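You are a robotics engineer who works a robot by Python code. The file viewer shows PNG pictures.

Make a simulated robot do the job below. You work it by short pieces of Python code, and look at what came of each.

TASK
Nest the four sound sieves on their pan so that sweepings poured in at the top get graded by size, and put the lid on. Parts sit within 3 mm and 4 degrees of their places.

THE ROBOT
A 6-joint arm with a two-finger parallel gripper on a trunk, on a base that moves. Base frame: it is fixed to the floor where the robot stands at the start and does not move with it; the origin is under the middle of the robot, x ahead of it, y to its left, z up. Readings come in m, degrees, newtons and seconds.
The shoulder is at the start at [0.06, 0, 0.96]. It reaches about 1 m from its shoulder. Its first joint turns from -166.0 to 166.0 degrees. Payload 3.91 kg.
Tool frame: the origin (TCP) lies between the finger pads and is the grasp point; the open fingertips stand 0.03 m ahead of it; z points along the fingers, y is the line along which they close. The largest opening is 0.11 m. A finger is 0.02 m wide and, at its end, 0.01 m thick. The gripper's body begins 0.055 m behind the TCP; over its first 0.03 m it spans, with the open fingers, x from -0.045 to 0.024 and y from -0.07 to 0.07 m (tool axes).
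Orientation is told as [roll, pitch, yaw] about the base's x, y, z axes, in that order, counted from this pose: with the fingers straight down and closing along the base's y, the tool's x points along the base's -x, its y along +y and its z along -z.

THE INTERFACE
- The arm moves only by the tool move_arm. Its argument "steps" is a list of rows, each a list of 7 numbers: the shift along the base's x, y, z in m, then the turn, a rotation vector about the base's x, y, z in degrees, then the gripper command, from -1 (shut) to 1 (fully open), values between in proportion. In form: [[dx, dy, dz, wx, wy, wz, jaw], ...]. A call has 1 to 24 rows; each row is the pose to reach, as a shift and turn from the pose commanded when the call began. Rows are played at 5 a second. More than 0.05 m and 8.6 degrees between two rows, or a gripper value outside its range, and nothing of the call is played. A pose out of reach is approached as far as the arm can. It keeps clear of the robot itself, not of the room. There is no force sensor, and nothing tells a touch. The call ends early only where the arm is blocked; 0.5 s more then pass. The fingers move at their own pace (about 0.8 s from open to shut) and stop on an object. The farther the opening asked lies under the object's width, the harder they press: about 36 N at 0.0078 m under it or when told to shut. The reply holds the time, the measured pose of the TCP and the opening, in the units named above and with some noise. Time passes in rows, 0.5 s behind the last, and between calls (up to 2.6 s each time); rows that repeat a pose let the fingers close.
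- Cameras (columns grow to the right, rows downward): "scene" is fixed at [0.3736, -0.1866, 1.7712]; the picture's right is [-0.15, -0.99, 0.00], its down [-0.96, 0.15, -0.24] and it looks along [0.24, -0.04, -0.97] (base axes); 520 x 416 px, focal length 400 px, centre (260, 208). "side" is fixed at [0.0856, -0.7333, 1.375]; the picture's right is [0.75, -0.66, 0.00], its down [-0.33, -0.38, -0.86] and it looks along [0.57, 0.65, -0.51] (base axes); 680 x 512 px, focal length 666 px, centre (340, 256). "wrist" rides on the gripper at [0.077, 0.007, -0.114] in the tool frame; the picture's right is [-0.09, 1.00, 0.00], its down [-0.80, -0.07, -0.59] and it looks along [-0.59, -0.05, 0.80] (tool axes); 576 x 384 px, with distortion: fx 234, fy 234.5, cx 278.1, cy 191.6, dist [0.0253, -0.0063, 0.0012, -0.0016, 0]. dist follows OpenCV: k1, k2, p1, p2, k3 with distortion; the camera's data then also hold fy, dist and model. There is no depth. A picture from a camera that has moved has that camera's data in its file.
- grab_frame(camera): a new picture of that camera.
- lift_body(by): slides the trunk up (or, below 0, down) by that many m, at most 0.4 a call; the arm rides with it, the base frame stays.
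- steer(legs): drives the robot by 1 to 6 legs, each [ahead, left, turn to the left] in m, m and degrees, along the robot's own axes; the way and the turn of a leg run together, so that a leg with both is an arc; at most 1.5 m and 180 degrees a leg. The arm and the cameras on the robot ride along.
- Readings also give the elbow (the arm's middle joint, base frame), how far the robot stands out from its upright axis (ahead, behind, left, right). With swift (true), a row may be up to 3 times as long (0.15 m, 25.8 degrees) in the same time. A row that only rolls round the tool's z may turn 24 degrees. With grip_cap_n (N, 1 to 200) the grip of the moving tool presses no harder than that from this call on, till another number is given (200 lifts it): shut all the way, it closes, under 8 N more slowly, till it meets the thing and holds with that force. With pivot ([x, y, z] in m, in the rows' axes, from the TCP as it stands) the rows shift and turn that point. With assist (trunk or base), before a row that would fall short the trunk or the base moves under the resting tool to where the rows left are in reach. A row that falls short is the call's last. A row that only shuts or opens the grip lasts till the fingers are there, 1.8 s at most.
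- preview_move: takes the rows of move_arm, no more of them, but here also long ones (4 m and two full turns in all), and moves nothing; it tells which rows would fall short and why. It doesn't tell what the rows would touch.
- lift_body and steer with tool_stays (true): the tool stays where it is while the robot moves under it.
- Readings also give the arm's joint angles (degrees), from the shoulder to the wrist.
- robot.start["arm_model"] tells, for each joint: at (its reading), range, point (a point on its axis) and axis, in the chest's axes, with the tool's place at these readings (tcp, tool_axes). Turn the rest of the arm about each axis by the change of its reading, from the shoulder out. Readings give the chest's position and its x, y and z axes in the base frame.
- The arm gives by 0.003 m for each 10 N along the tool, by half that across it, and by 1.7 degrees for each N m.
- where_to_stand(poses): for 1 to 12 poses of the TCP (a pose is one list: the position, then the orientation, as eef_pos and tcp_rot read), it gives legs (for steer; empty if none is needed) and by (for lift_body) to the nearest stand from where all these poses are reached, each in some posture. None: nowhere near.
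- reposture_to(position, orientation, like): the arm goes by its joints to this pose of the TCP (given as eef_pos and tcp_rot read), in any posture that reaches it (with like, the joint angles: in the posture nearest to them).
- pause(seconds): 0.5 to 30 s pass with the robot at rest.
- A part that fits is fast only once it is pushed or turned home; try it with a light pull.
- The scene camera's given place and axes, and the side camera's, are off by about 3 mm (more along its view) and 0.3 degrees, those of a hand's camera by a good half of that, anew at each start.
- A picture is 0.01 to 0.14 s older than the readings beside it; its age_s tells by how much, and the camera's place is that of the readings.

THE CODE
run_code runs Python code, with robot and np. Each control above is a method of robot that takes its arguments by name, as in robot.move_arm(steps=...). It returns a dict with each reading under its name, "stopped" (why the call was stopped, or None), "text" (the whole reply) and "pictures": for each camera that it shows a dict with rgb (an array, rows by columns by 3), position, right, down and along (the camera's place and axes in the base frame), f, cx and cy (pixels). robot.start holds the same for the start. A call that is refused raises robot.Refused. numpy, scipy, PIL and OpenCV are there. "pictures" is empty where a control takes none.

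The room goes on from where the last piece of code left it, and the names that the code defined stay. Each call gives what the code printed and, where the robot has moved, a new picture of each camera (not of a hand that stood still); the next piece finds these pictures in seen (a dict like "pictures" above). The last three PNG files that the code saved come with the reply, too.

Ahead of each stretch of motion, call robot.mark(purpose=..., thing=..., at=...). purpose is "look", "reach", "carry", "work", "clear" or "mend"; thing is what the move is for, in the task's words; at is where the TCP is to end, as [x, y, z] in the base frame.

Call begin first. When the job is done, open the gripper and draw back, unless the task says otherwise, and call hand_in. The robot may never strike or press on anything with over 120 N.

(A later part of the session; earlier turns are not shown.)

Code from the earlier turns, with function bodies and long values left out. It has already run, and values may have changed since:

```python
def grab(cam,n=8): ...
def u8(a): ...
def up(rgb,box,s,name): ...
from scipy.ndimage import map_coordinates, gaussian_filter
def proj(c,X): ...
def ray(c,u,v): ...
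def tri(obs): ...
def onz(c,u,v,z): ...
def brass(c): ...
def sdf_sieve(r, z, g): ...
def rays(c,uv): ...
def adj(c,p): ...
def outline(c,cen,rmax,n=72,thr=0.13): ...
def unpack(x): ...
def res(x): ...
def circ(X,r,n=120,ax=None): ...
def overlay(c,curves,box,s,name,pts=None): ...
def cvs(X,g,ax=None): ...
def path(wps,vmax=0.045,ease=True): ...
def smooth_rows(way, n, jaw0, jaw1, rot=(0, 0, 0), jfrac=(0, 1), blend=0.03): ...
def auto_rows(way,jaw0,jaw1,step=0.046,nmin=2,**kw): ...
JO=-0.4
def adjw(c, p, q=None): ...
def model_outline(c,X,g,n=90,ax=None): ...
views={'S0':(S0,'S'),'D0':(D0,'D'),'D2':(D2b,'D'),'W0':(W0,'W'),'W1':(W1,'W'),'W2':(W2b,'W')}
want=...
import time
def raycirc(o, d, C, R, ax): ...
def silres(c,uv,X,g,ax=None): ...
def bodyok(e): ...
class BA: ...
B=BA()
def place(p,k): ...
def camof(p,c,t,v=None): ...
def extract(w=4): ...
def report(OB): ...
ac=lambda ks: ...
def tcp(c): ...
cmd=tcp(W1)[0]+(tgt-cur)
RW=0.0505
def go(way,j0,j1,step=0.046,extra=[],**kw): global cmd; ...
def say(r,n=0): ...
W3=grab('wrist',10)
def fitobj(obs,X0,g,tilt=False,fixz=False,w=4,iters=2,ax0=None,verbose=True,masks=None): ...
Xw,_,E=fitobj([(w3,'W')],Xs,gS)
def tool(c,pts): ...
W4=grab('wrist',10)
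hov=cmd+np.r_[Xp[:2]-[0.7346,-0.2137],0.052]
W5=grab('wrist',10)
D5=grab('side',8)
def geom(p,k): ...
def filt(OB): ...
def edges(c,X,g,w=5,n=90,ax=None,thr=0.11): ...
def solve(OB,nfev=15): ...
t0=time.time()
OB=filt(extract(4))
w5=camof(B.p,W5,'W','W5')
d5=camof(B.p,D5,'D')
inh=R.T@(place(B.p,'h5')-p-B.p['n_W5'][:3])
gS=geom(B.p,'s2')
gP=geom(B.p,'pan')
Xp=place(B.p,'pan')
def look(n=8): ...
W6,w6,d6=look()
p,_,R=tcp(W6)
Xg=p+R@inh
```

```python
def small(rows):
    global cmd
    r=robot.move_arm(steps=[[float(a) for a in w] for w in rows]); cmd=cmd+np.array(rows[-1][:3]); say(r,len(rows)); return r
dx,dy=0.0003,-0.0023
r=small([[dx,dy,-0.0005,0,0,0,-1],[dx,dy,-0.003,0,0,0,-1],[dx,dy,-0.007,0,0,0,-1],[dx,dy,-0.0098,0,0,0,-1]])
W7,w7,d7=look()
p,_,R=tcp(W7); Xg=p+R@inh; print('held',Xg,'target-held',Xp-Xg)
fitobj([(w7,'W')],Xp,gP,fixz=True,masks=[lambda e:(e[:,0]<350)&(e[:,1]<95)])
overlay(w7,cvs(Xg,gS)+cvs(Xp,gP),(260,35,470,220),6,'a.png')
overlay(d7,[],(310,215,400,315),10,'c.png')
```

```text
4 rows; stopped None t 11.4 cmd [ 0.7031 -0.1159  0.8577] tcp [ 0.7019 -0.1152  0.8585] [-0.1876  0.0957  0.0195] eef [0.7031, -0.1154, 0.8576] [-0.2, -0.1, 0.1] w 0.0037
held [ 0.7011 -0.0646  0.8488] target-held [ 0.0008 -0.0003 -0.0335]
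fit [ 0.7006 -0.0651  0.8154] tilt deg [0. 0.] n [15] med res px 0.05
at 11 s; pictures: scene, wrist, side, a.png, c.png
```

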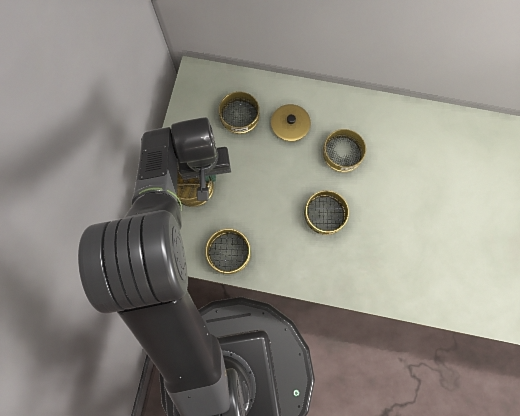

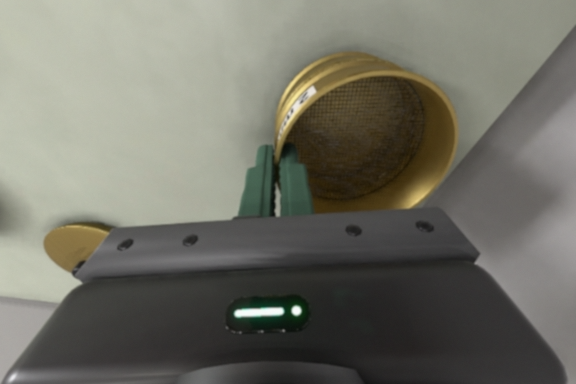

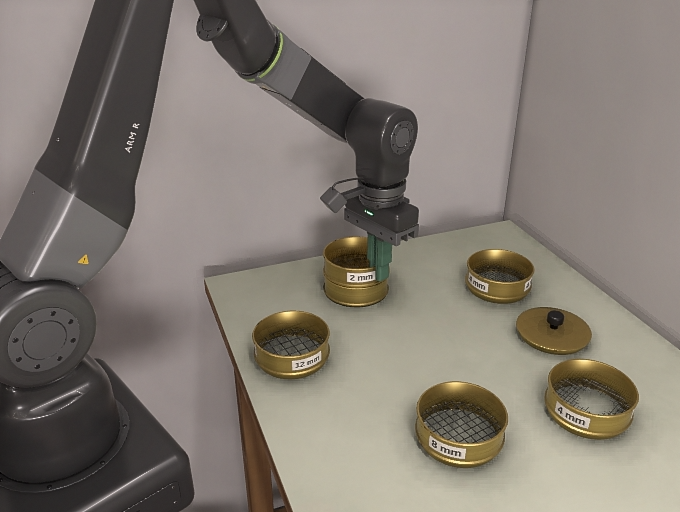

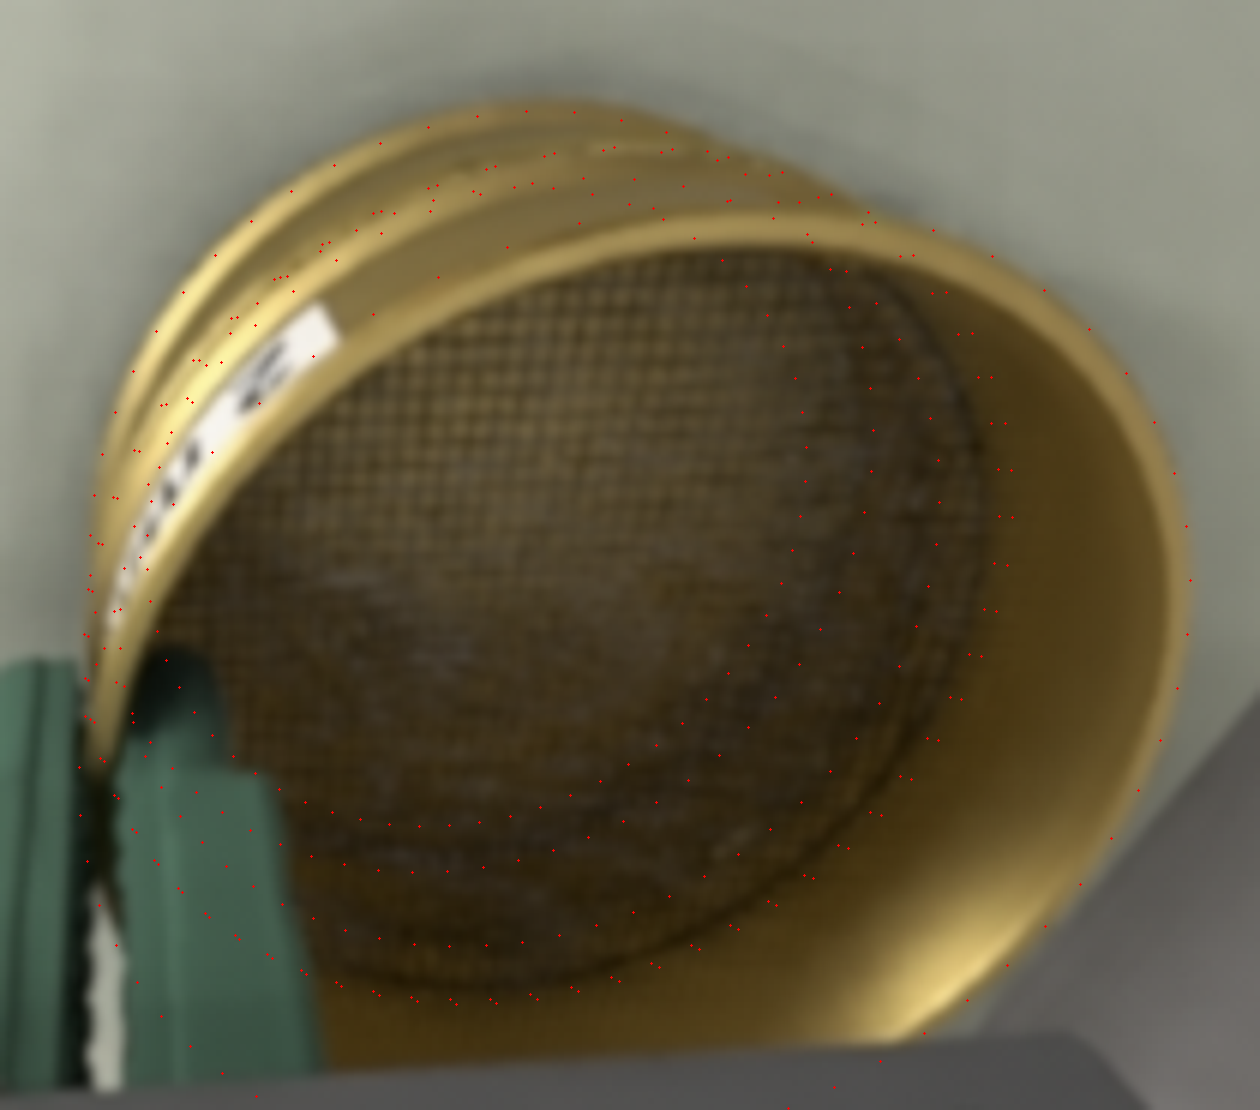

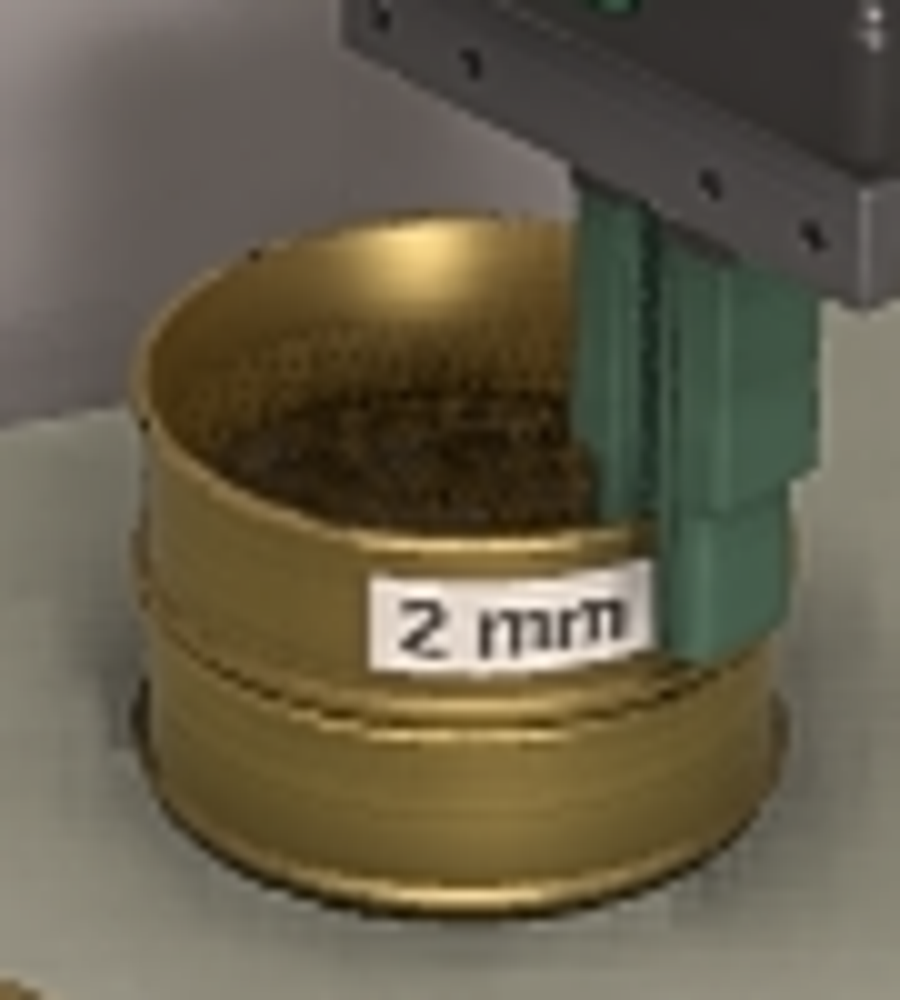

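```python
r=small([[0,0,-0.002,0,0,0,-1]])
W8,w8,d8=look()
p,_,R=tcp(W8); Xg=p+R@inh; print('held',Xg,'target-held',Xp-Xg)
def vprof(c,u0,u1,v0,v1): return c['rgb'][v0:v1,u0:u1].mean((1,2)).round(0)
for d in (d6,d7,d8): print(vprof(d,356,361,260,310))
m=[lambda e:(e[:,1]<272)&(e[:,0]<366)]
for d in (d7,d8):
    e=edges(d,Xg,gS,w=4,n=120); e=e[m[0](e)]
    zs=np.arange(-0.003,0.003,0.0001); print('z',Xg[2]+zs[np.argmin([np.abs(silres(d,e,np.r_[Xp[:2],Xg[2]+z],gS)-B.p['bias'][1]).mean() for z in zs])])
overlay(d8,[],(310,215,400,315),10,'c.png')
```

```text
1 rows; stopped None t 11.9 cmd [ 0.7031 -0.1159  0.8557] tcp [ 0.7025 -0.1152  0.8581] [ 0.0527  0.055  -0.031 ] eef [0.703, -0.1147, 0.856] [0.0, 0.1, 0.1] w 0.0037
held [ 0.7017 -0.0646  0.8487] target-held [ 0.0001 -0.0004 -0.0333]
[ 50.  37.  62. 167.  99. 107. 102. 189. 213. 225. 123. 111. 134. 127. 155. 231. 153.  96.  99. 142. 121.  99.  87.  83.  74.  52.  40.  54. 171.
 110. 104. 104.  99. 102. 102. 106.  98. 102. 100.  95.  91.  88.  80.  84. 201. 114.  31.  78. 102. 111.]
[ 30.  30.  31.  33.  33.  36.  43.  33.  56. 181. 110. 104. 100. 185. 218. 222. 158. 165. 183. 178. 185. 231. 145.  91.  92. 170. 116.  78. 155.
 106. 100. 100.  99. 102. 102. 107.  99. 103. 100.  95.  91.  87.  80.  84. 201. 114.  32.  82. 102. 111.]
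[ 35.  33.  39.  40.  38.  37.  36.  37.  22.  56. 192. 109. 102. 100. 197. 216. 227. 137. 163. 175. 168. 194. 235. 134.  84.  94. 178. 106. 154.
 104. 100. 101.  99. 102. 102. 106.  98. 102.  99.  95.  91.  87.  80.  83. 201. 114.  32.  82. 102. 111.]
z 0.8489849664386151
z 0.8481849664386151
at 12 s; pictures: scene, wrist, side, c.png
```

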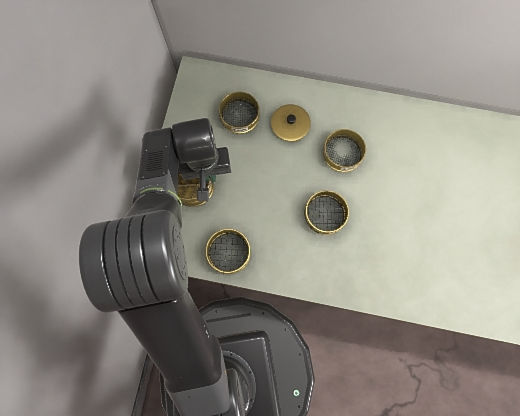

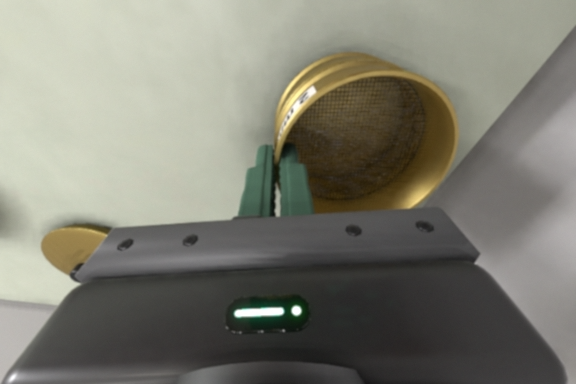

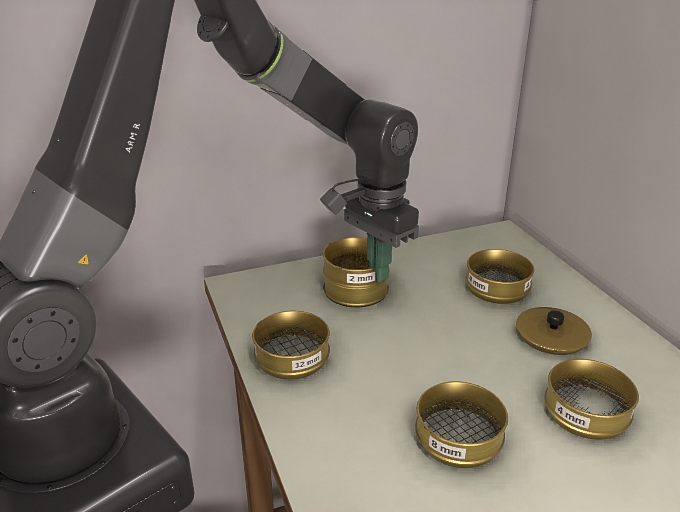

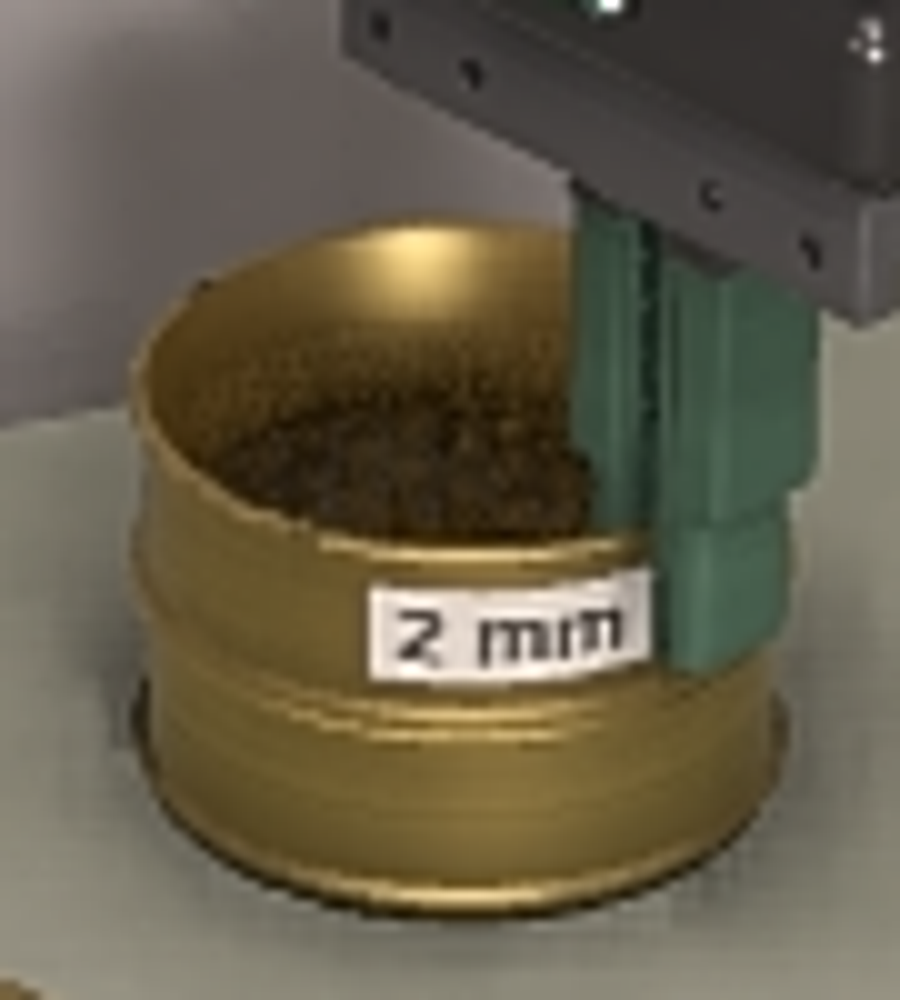

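```python
X4=place(B.p,'s4'); fitobj([(d8,'D')],X4,gS,fixz=True)
robot.mark(purpose='clear',thing='2 mm sieve',at=[float(a) for a in cmd+[0,0,0.045]])
r=small([[0,0,0,0,0,0,JO]])
gpos=X4+[0,-RW,0.007]
robot.mark(purpose='reach',thing='4 mm sieve',at=[float(a) for a in gpos])
r=go([cmd+[0,0,0.058],gpos+[0,0,0.07],gpos+[0,0,0.04]],JO,JO,step=0.042,blend=0.022)
W9,w9,d9=look()
X4n,_,E=fitobj([(w9,'W')],X4,gS,fixz=True)
Xst,axst,E2=fitobj([(d9,'D')],np.r_[Xp[:2],0.848],gS,masks=[lambda e:e[:,1]<275])
overlay(w9,cvs(X4n,gS),(240,30,480,230),5,'a.png',E[0])
overlay(d9,cvs(np.r_[Xp[:2],0.848],gS)[:1],(310,215,400,315),10,'c.png')
```

```text
fit [ 0.8808 -0.2126  0.8213] tilt deg [0. 0.] n [113] med res px 0.12
1 rows; stopped None t 12.7 cmd [ 0.7031 -0.1159  0.8557] tcp [ 0.7023 -0.116   0.856 ] [0.1111 0.173  0.0431] eef [0.7032, -0.1135, 0.8557] [0.0, 0.2, 0.1] w 0.0335
10 rows; stopped None t 15.8 cmd [ 0.8807 -0.2631  0.8683] tcp [ 0.8809 -0.2627  0.8711] [0.0423 0.0343 0.0274] eef [0.88, -0.2612, 0.8698] [0.1, 0.2, 0.1] w 0.0335
fit [ 0.8808 -0.213   0.8213] tilt deg [0. 0.] n [95] med res px 0.18
fit [ 0.7036 -0.0625  0.8462] tilt deg [0. 0.] n [74] med res px 0.16
at 16 s; pictures: scene, wrist, side, a.png, c.png
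```

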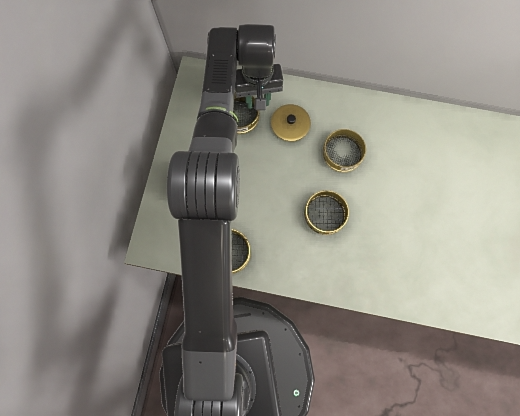

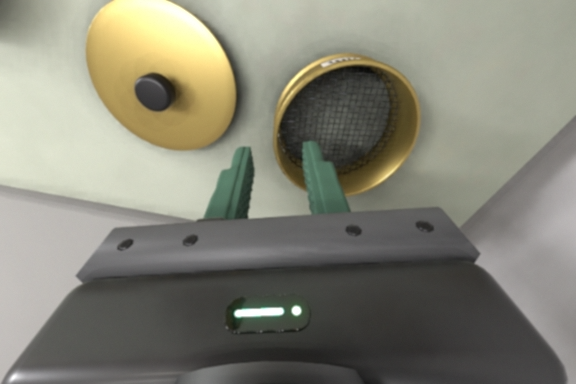

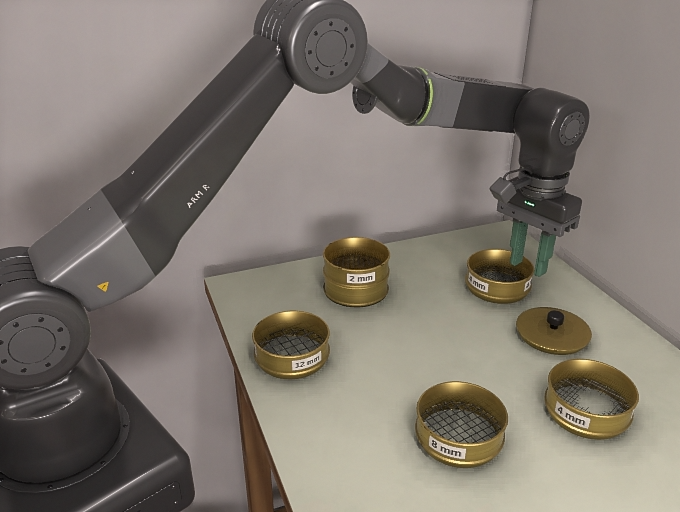

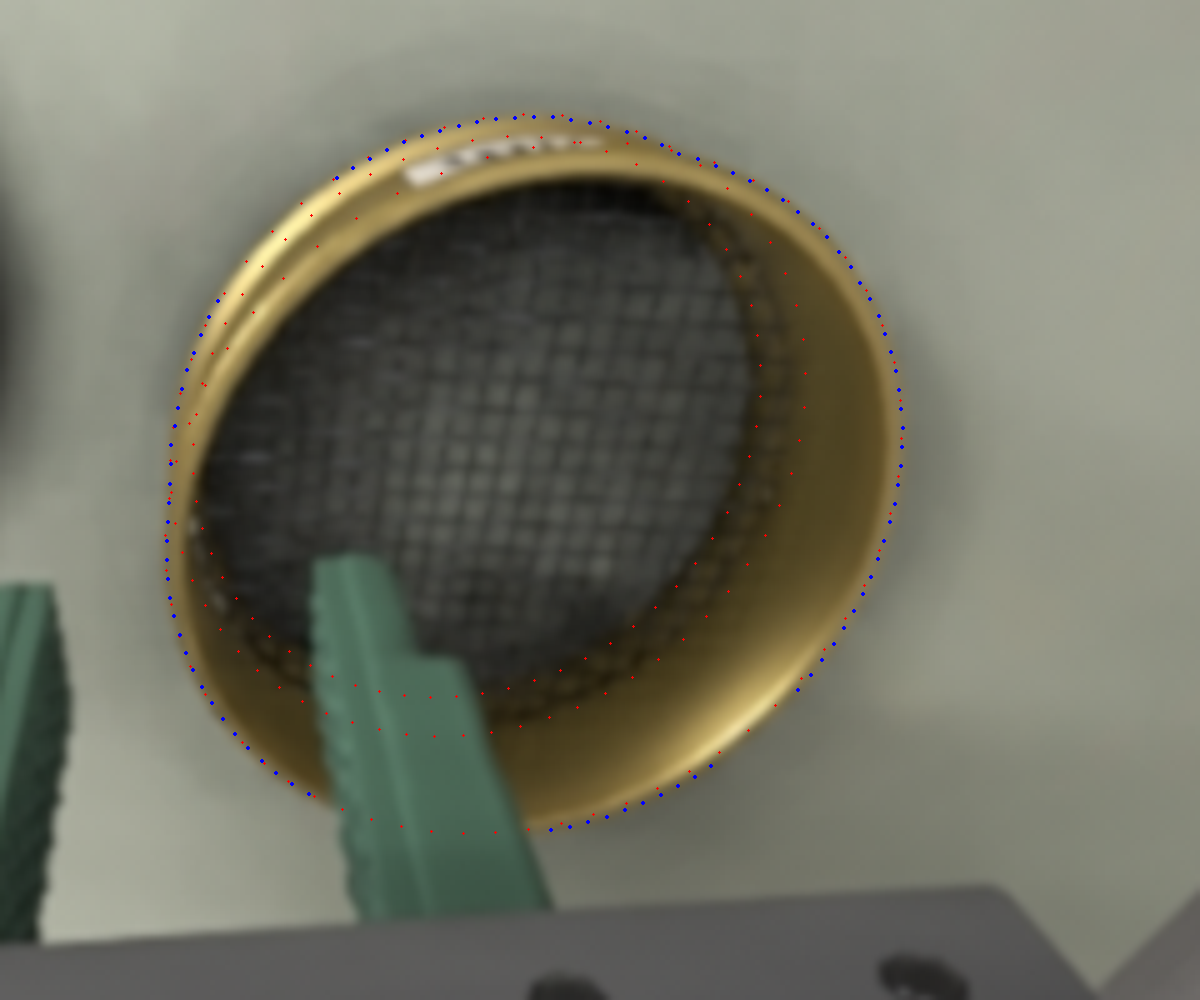

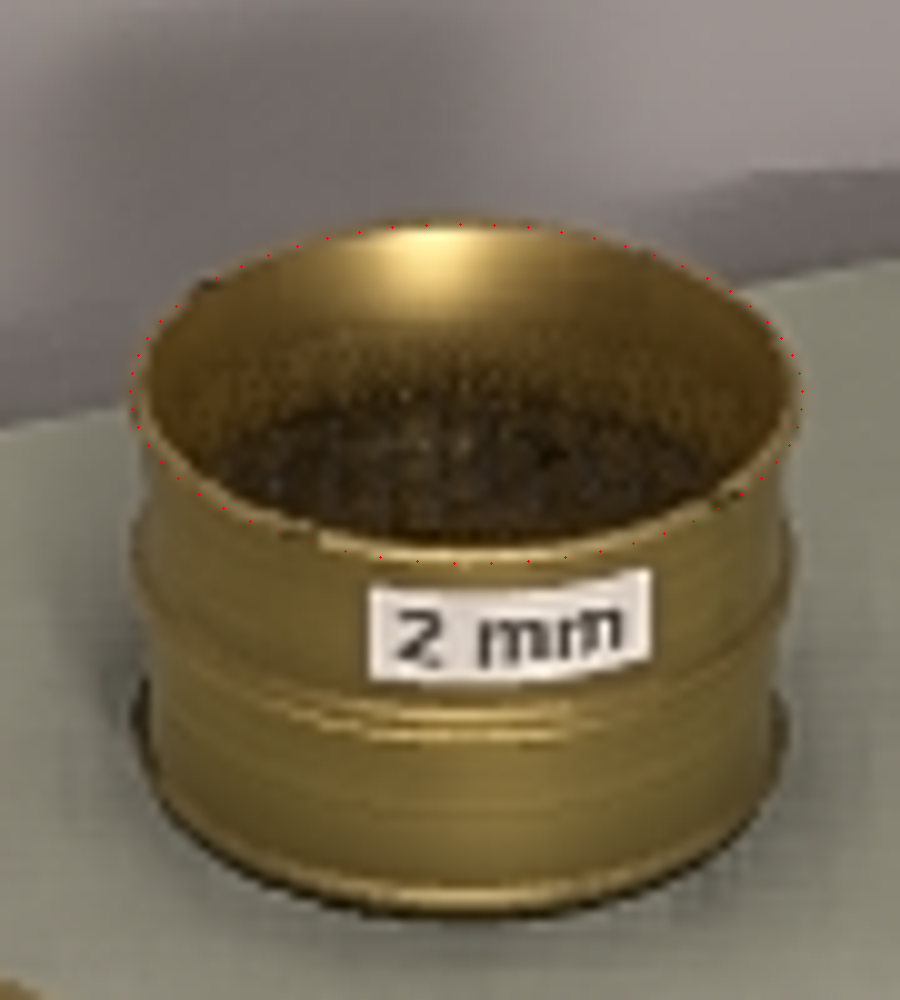

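```python
def pick(Xo):
    g_=Xo+[0,-0.0507,0.007]
    r=go([g_],JO,JO,step=0.02,extra=[-1])
    Wn,w,d=look()
    Xh,axh,E=fitobj([(w,'W'),(d,'D')],Xo,gS,tilt=True)
    Xh2,_,E2=fitobj([(w,'W')],Xo,gS)
    p,_,R=tcp(Wn); ih=R.T@(Xh2-p); print('in tool',R.T@(Xh-p),R.T@axh,ih)
    overlay(w,cvs(Xh2,gS),(240,30,480,230),4,'a.png',E2[0])
    return ih,Wn,r
ih4,Wg4,r=pick(X4n)
Xq,_,_=fitobj([(camof(B.p,W4,'W'),'W')],Xw,gS); p,_,R=tcp(W4); ih2=R.T@(Xq-p); print('ref in hand of the 2 mm',ih2)
```

```text
4 rows; stopped None t 17.5 cmd [ 0.8808 -0.2637  0.8283] tcp [ 0.8808 -0.2635  0.8302] [-0.1618  0.1311 -0.1556] eef [0.8795, -0.2605, 0.829] [-0.1, 0.1, 0.2] w 0.003
fit [ 0.8803 -0.2127  0.822 ] tilt deg [-0.5472 -0.0968] n [67, 84] med res px 0.12
fit [ 0.8805 -0.2127  0.8221] tilt deg [0. 0.] n [67] med res px 0.08
in tool [0.0006 0.0508 0.0081] [ 0.0118 -0.0045 -0.9999] [0.0004 0.0508 0.008 ]
fit [ 0.7345 -0.2136  0.8214] tilt deg [0. 0.] n [67] med res px 0.11
ref in hand of the 2 mm [0.0008 0.0509 0.0093]
at 18 s; pictures: scene, wrist, side, a.png
```

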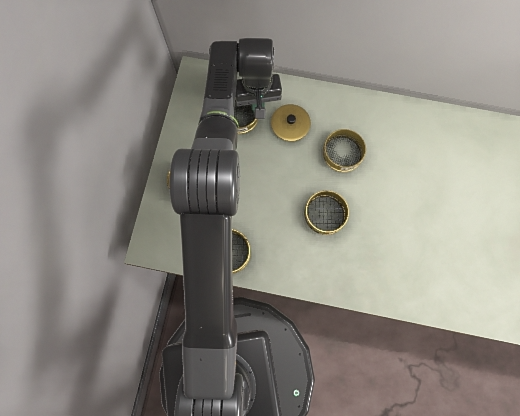

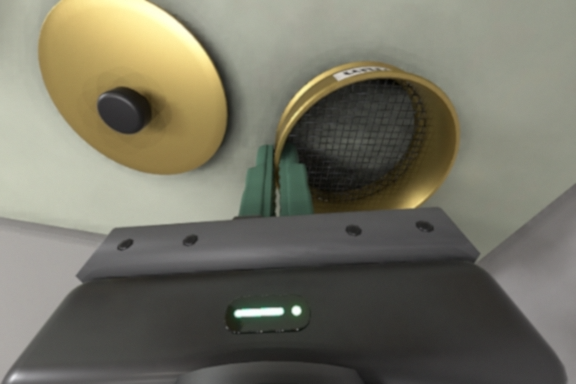

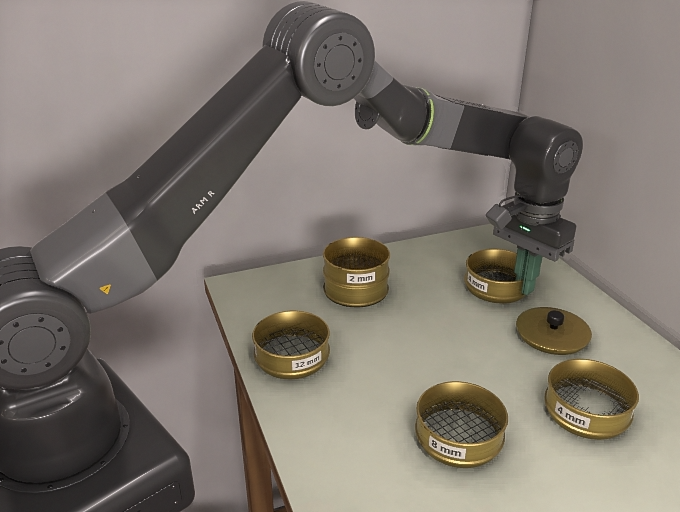

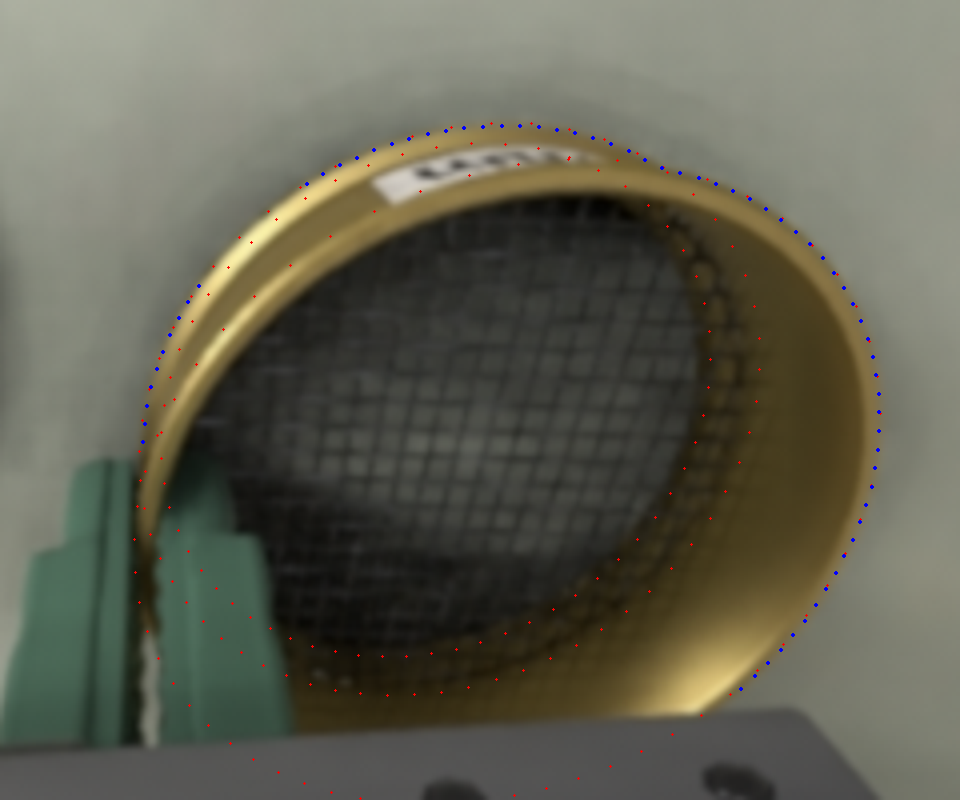

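```python
PITCH=0.0325
ref=np.array([0.7029,-0.1159,0.8557])
def seatcmd(n,ih): d=ih-ih2; return ref+[d[0],-d[1],d[2]+n*PITCH]
def carry(n,ih,thing,liftfirst=None):
    global cmd
    sc_=seatcmd(n,ih)
    robot.mark(purpose='carry',thing=thing,at=[float(a) for a in sc_])
    top=sc_+[0,0,0.036]
    way=liftfirst+[top,sc_+[0,0,0.0175]]
    rows=auto_rows([np.array(w)-cmd for w in way],-1,-1,step=0.044,blend=0.028)
    for dz in (0.015,0.0135): rows.append([*map(float,sc_+[0,0,dz]-cmd),0,0,0,-1])
    r=robot.move_arm(steps=rows); cmd=sc_+[0,0,0.0135]; say(r,len(rows)); return sc_
def check(n,ih):
    Wn,w,d=look()
    p,_,R=tcp(Wn); Xg=p+R@ih
    Xh,_,E=fitobj([(w,'W')],Xg,gS,masks=[lambda e:e[:,0]>390],fixz=True)
    Xb,_,Eb=fitobj([(w,'W')],Xp,gP,fixz=True,masks=[lambda e:(e[:,0]<345)&(e[:,1]<100)])
    Xd,_,Ed=fitobj([(d,'D')],Xg,gS,fixz=True,masks=[lambda e:(e[:,1]<proj(d,Xg)[0,1]+6)&(e[:,0]<364)])
    print('held',Xg,'pan-held (wrist)',(Xb-Xg)[:2],'pan-held (FK)',(Xp-Xg)[:2],'(side)',(Xp-Xd)[:2],'gap',Xg[2]-gS['H']-(Xp[2]+n*PITCH))
    low=np.r_[Xp[:2],Xp[2]+n*PITCH]
    overlay(w,cvs(Xg,gS)[:2]+cvs(low,gS)[:1]+cvs(Xp,gP)[1:2],(260,35,470,220),5,'a.png',Eb[0])
    v=int(proj(d,Xg)[0,1])
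    overlay(d,cvs(Xg,gS)[::2]+cvs(low,gS)[:1],(310,v-25,400,v+70),10,'c.png')
    return Xg,Xb,Xd
sc4=carry(1,ih4,'4 mm sieve',[cmd+[0,0,0.06],cmd+[-0.05,0.04,0.10]])
o=check(1,ih4)
```

```text
11 rows; stopped None t 20.0 cmd [ 0.7025 -0.1158  0.9004] tcp [ 0.7025 -0.1167  0.9   ] [-0.1441 -0.0032  0.0974] eef [0.7018, -0.1143, 0.8999] [-0.1, 0.0, 0.2] w 0.003
fit [ 0.7018 -0.0662  0.8919] tilt deg [0. 0.] n [40] med res px 0.04
fit [ 0.7021 -0.0663  0.8154] tilt deg [0. 0.] n [23] med res px 0.06
fit [ 0.7018 -0.0655  0.8919] tilt deg [0. 0.] n [31] med res px 0.15
held [ 0.702  -0.0659  0.8919] pan-held (wrist) [ 0.0001 -0.0004] pan-held (FK) [-0.0002  0.0009] (side) [0.     0.0005] gap 0.0027999019763678135
at 20 s; pictures: scene, wrist, side, a.png, c.png
```

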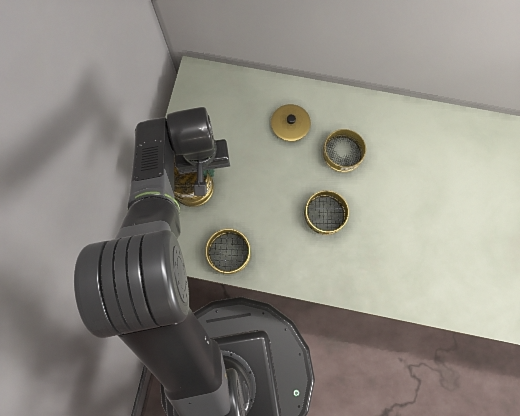

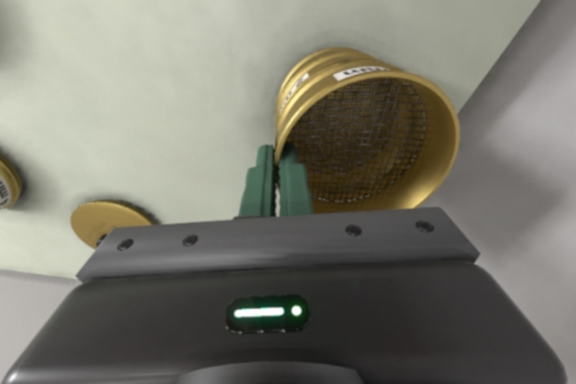

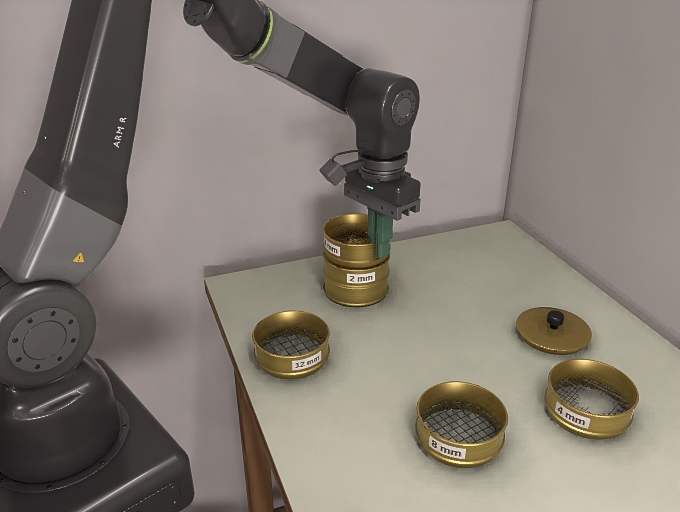

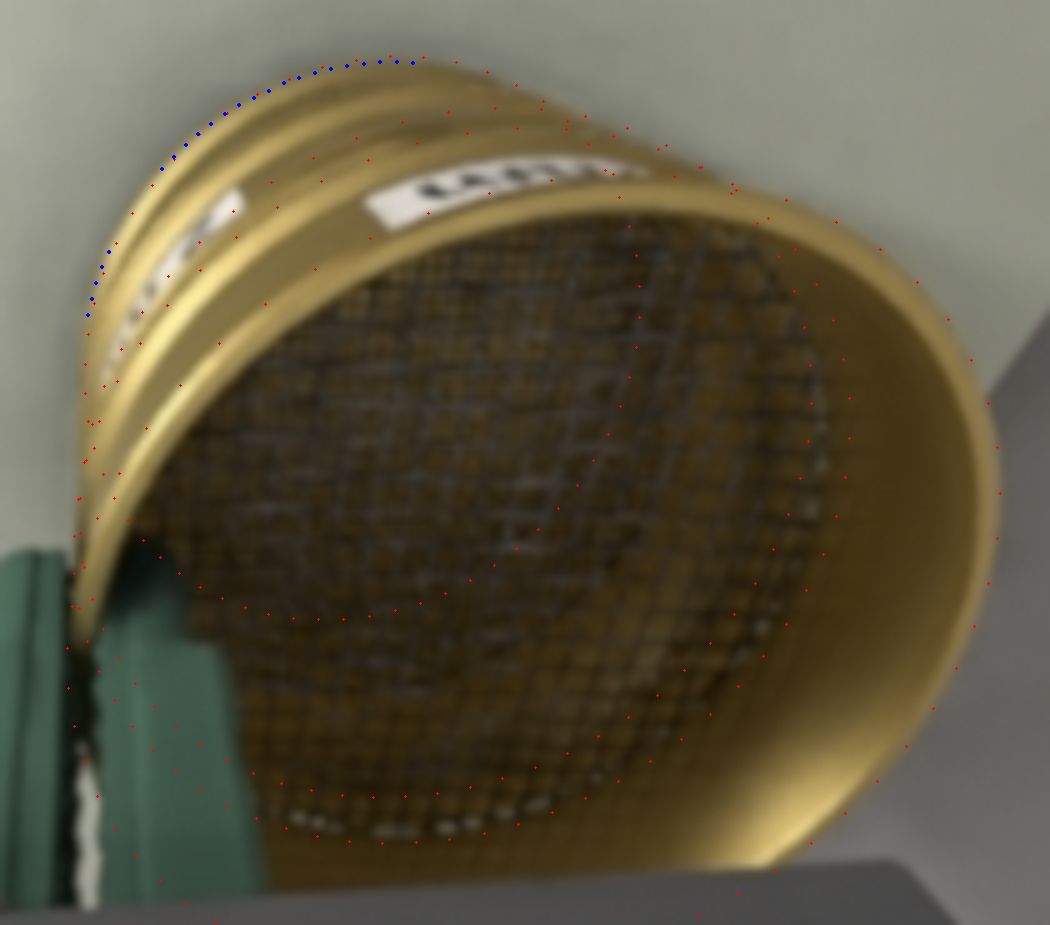

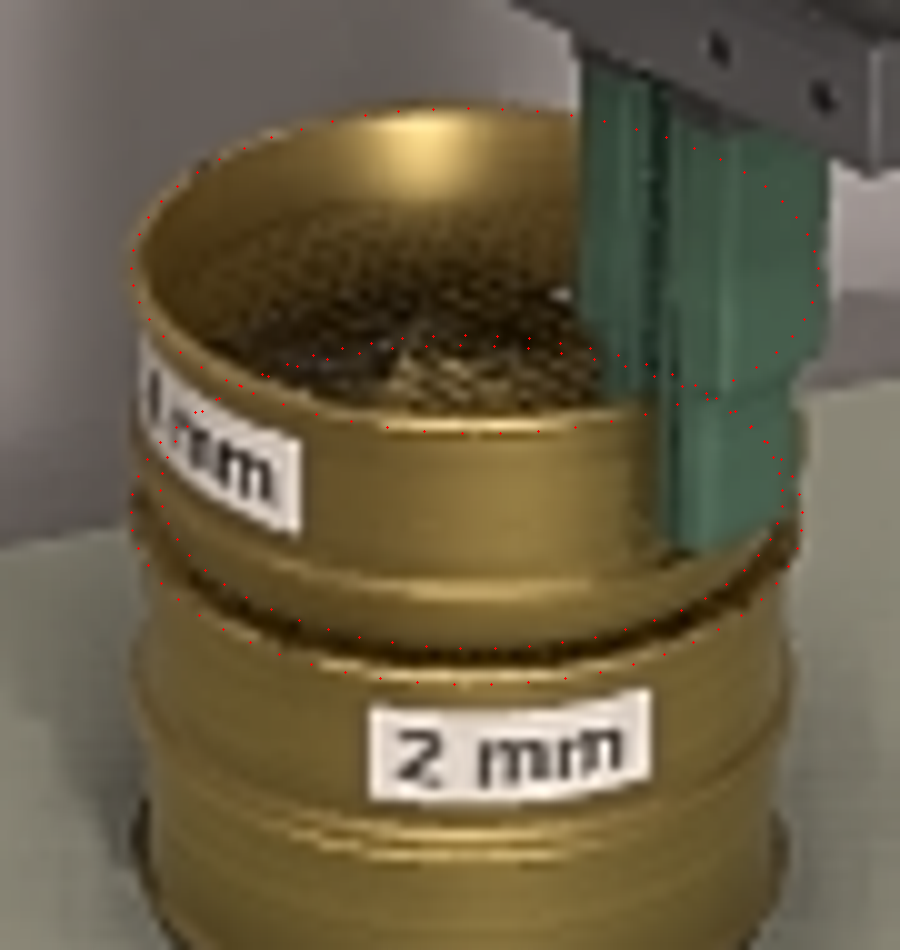

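```python
def seat(dx,dy,dz):
    return small([[dx,dy,-0.002,0,0,0,-1],[dx,dy,-0.006,0,0,0,-1],[dx,dy,dz+0.002,0,0,0,-1],[dx,dy,dz,0,0,0,-1]])
def seated(n,ih):
    Wn,w,d=look(); p,_,R=tcp(Wn); Xg=p+R@ih
    e=edges(d,Xg,gS,w=4,n=120); e=e[(e[:,1]<proj(d,Xg)[0,1]+6)&(e[:,0]<364)]
    zs=np.arange(-0.005,0.005,0.0001); z=Xg[2]+zs[np.argmin([np.abs(silres(d,e,np.r_[Xp[:2],Xg[2]+z],gS)-B.p['bias'][1]).mean() for z in zs])]
    print('held',Xg,'rim z by side',z,'expected',Xp[2]+(n+1)*PITCH)
    v=int(proj(d,Xg)[0,1]); overlay(d,[],(310,v-25,400,315),8,'c.png'); return d
r=seat(0,0,-0.013); d=seated(1,ih4)
X8=place(B.p,'s8'); fitobj([(d,'D')],X8,gS,fixz=True)
```

```text
4 rows; stopped None t 21.4 cmd [ 0.7025 -0.1158  0.8874] tcp [ 0.7021 -0.1154  0.8874] [-0.1071  0.1124  0.0124] eef [0.7036, -0.1143, 0.8878] [0.0, 0.1, 0.2] w 0.003
held [ 0.7016 -0.0646  0.8793] rim z by side 0.8804870363950543 expected 0.8803524683460251
fit [ 0.5771 -0.3875  0.8213] tilt deg [0. 0.] n [116] med res px 0.11
at 21 s; pictures: scene, wrist, side, c.png
```

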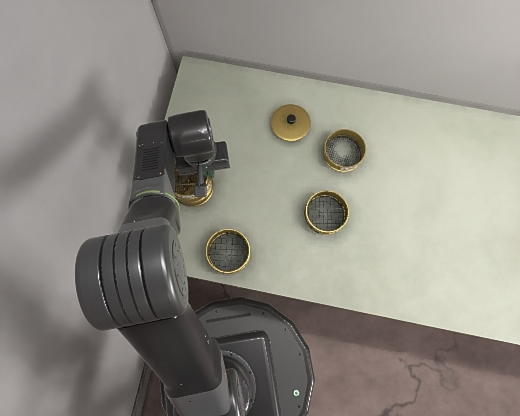

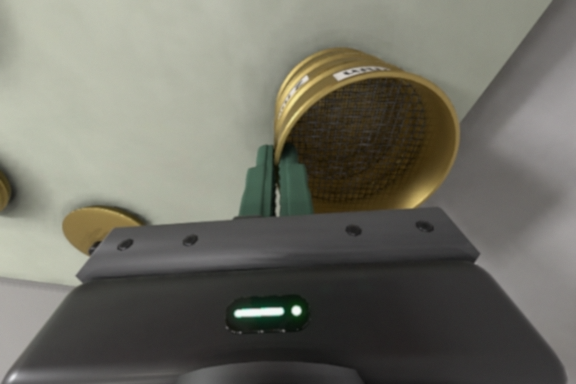

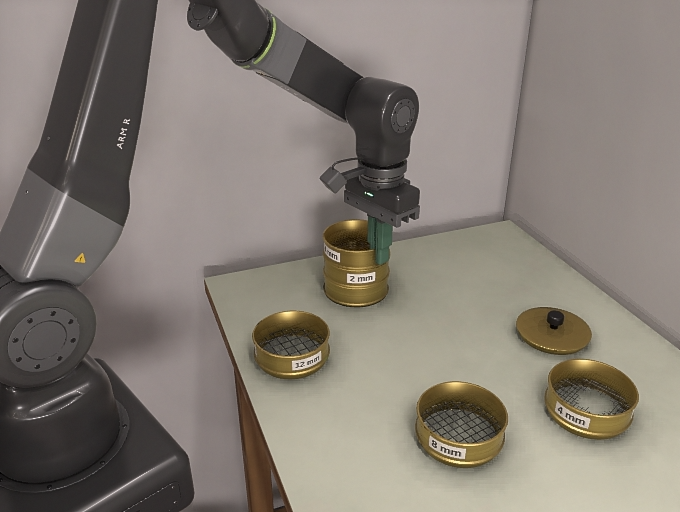

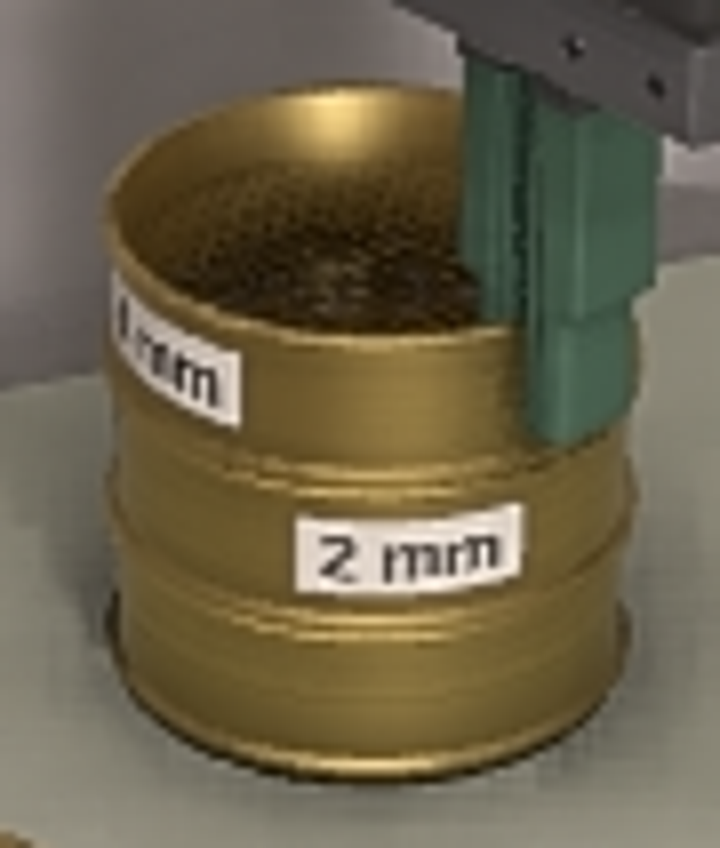

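```python
def nxt(prev,thing,Xo):
    robot.mark(purpose='clear',thing=prev,at=[float(a) for a in cmd+[0,0,0.045]])
    small([[0,0,0,0,0,0,JO]])
    gpos=Xo+[0,-0.0507,0.007]
    robot.mark(purpose='reach',thing=thing,at=[float(a) for a in gpos])
    u=(gpos-cmd)*[1,1,0]; u/=np.linalg.norm(u)
    go([cmd+[0,0,0.055],cmd+[0,0,0.055]+u*0.05,gpos+[0,0,0.075]-u*0.01,gpos+[0,0,0.04]],JO,JO,step=0.045,blend=0.022)
    Wn,w,d=look()
    Xn,_,E=fitobj([(w,'W')],Xo,gS,fixz=True)
    fitobj([(d,'D')],Xo,gS,fixz=True)
    overlay(w,cvs(Xn,gS)[:1],(240,30,480,230),4,'a.png',E[0])
    overlay(d,[],(310,170,400,315),7,'c.png')
    return Xn
X8n=nxt('4 mm sieve','8 mm sieve',X8)
```

```text
1 rows; stopped None t 22.7 cmd [ 0.7025 -0.1158  0.8874] tcp [ 0.7034 -0.1152  0.8869] [-0.1279  0.122   0.0185] eef [0.7025, -0.1142, 0.8873] [0.0, 0.1, 0.2] w 0.0329
12 rows; stopped None t 26.2 cmd [ 0.5773 -0.4382  0.8683] tcp [ 0.5752 -0.4381  0.8699] [ 0.0841  0.1431 -0.0043] eef [0.5757, -0.4378, 0.8677] [0.0, 0.1, 0.2] w 0.0329
fit [ 0.5758 -0.3865  0.8213] tilt deg [0. 0.] n [92] med res px 0.14
fit [ 0.5771 -0.3874  0.8213] tilt deg [0. 0.] n [100] med res px 0.1
at 26 s; pictures: scene, wrist, side, a.png, c.png
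```

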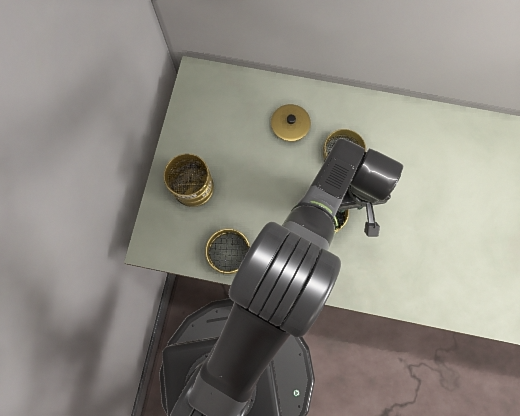

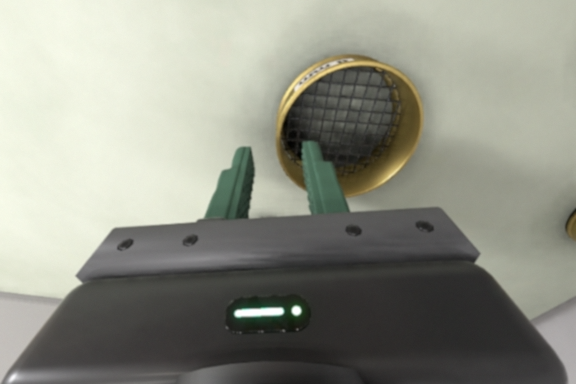

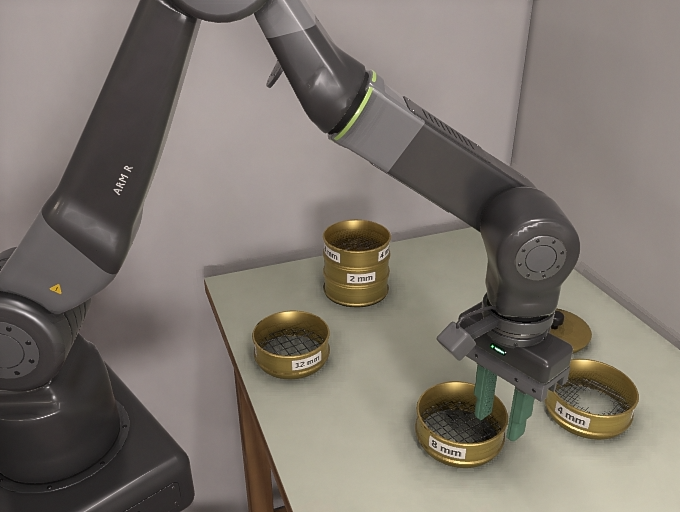

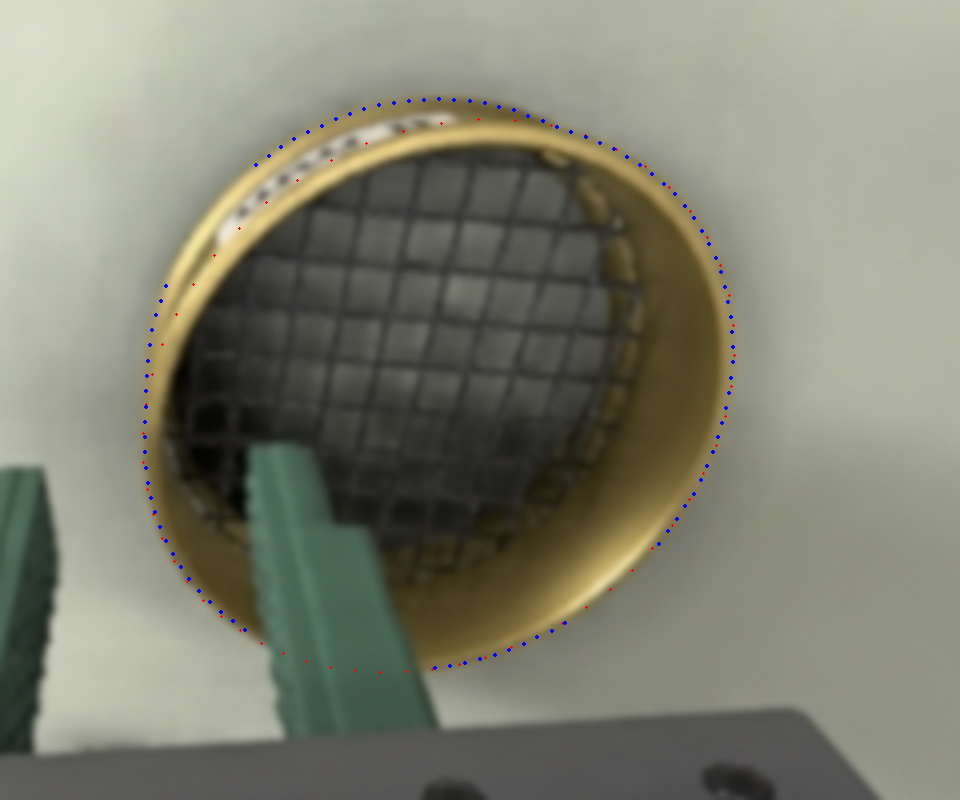

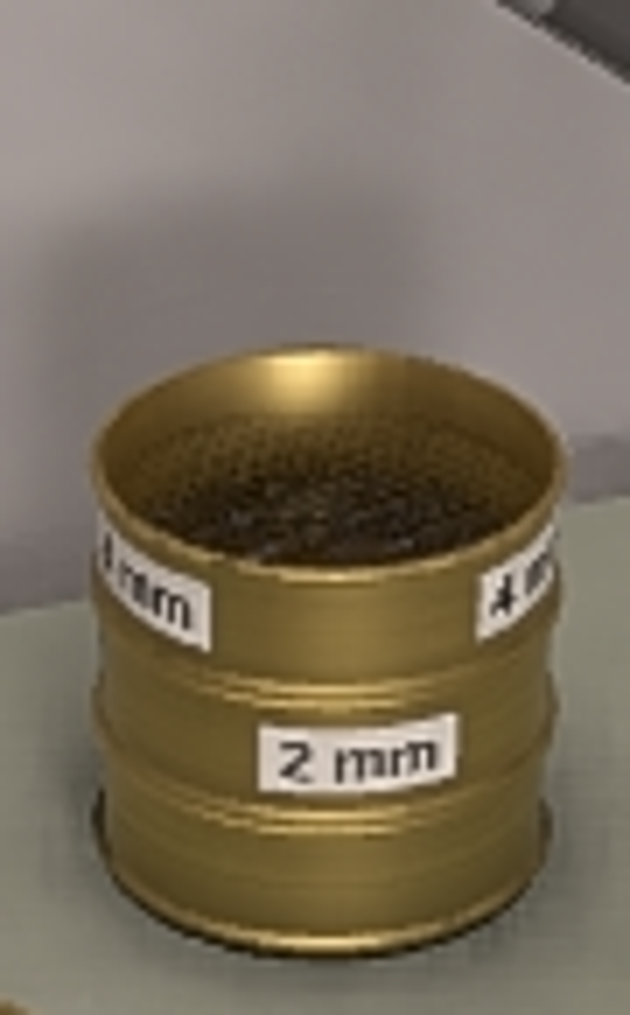

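```python
ih8,Wg8,r=pick(np.r_[0.5769,-0.3872,X8[2]])
```

```text
4 rows; stopped None t 27.9 cmd [ 0.5769 -0.4379  0.8283] tcp [ 0.5769 -0.4369  0.8306] [0.0799 0.2185 0.1635] eef [0.578, -0.4371, 0.8301] [0.1, 0.2, 0.2] w 0.002
fit [ 0.5762 -0.3864  0.8227] tilt deg [-0.178   1.0348] n [67, 71] med res px 0.23
fit [ 0.5764 -0.3859  0.8211] tilt deg [0. 0.] n [68] med res px 0.12
in tool [0.0005 0.0505 0.008 ] [ 0.0069  0.0195 -0.9998] [0.0003 0.051  0.0096]
at 28 s; pictures: scene, wrist, side, a.png
```

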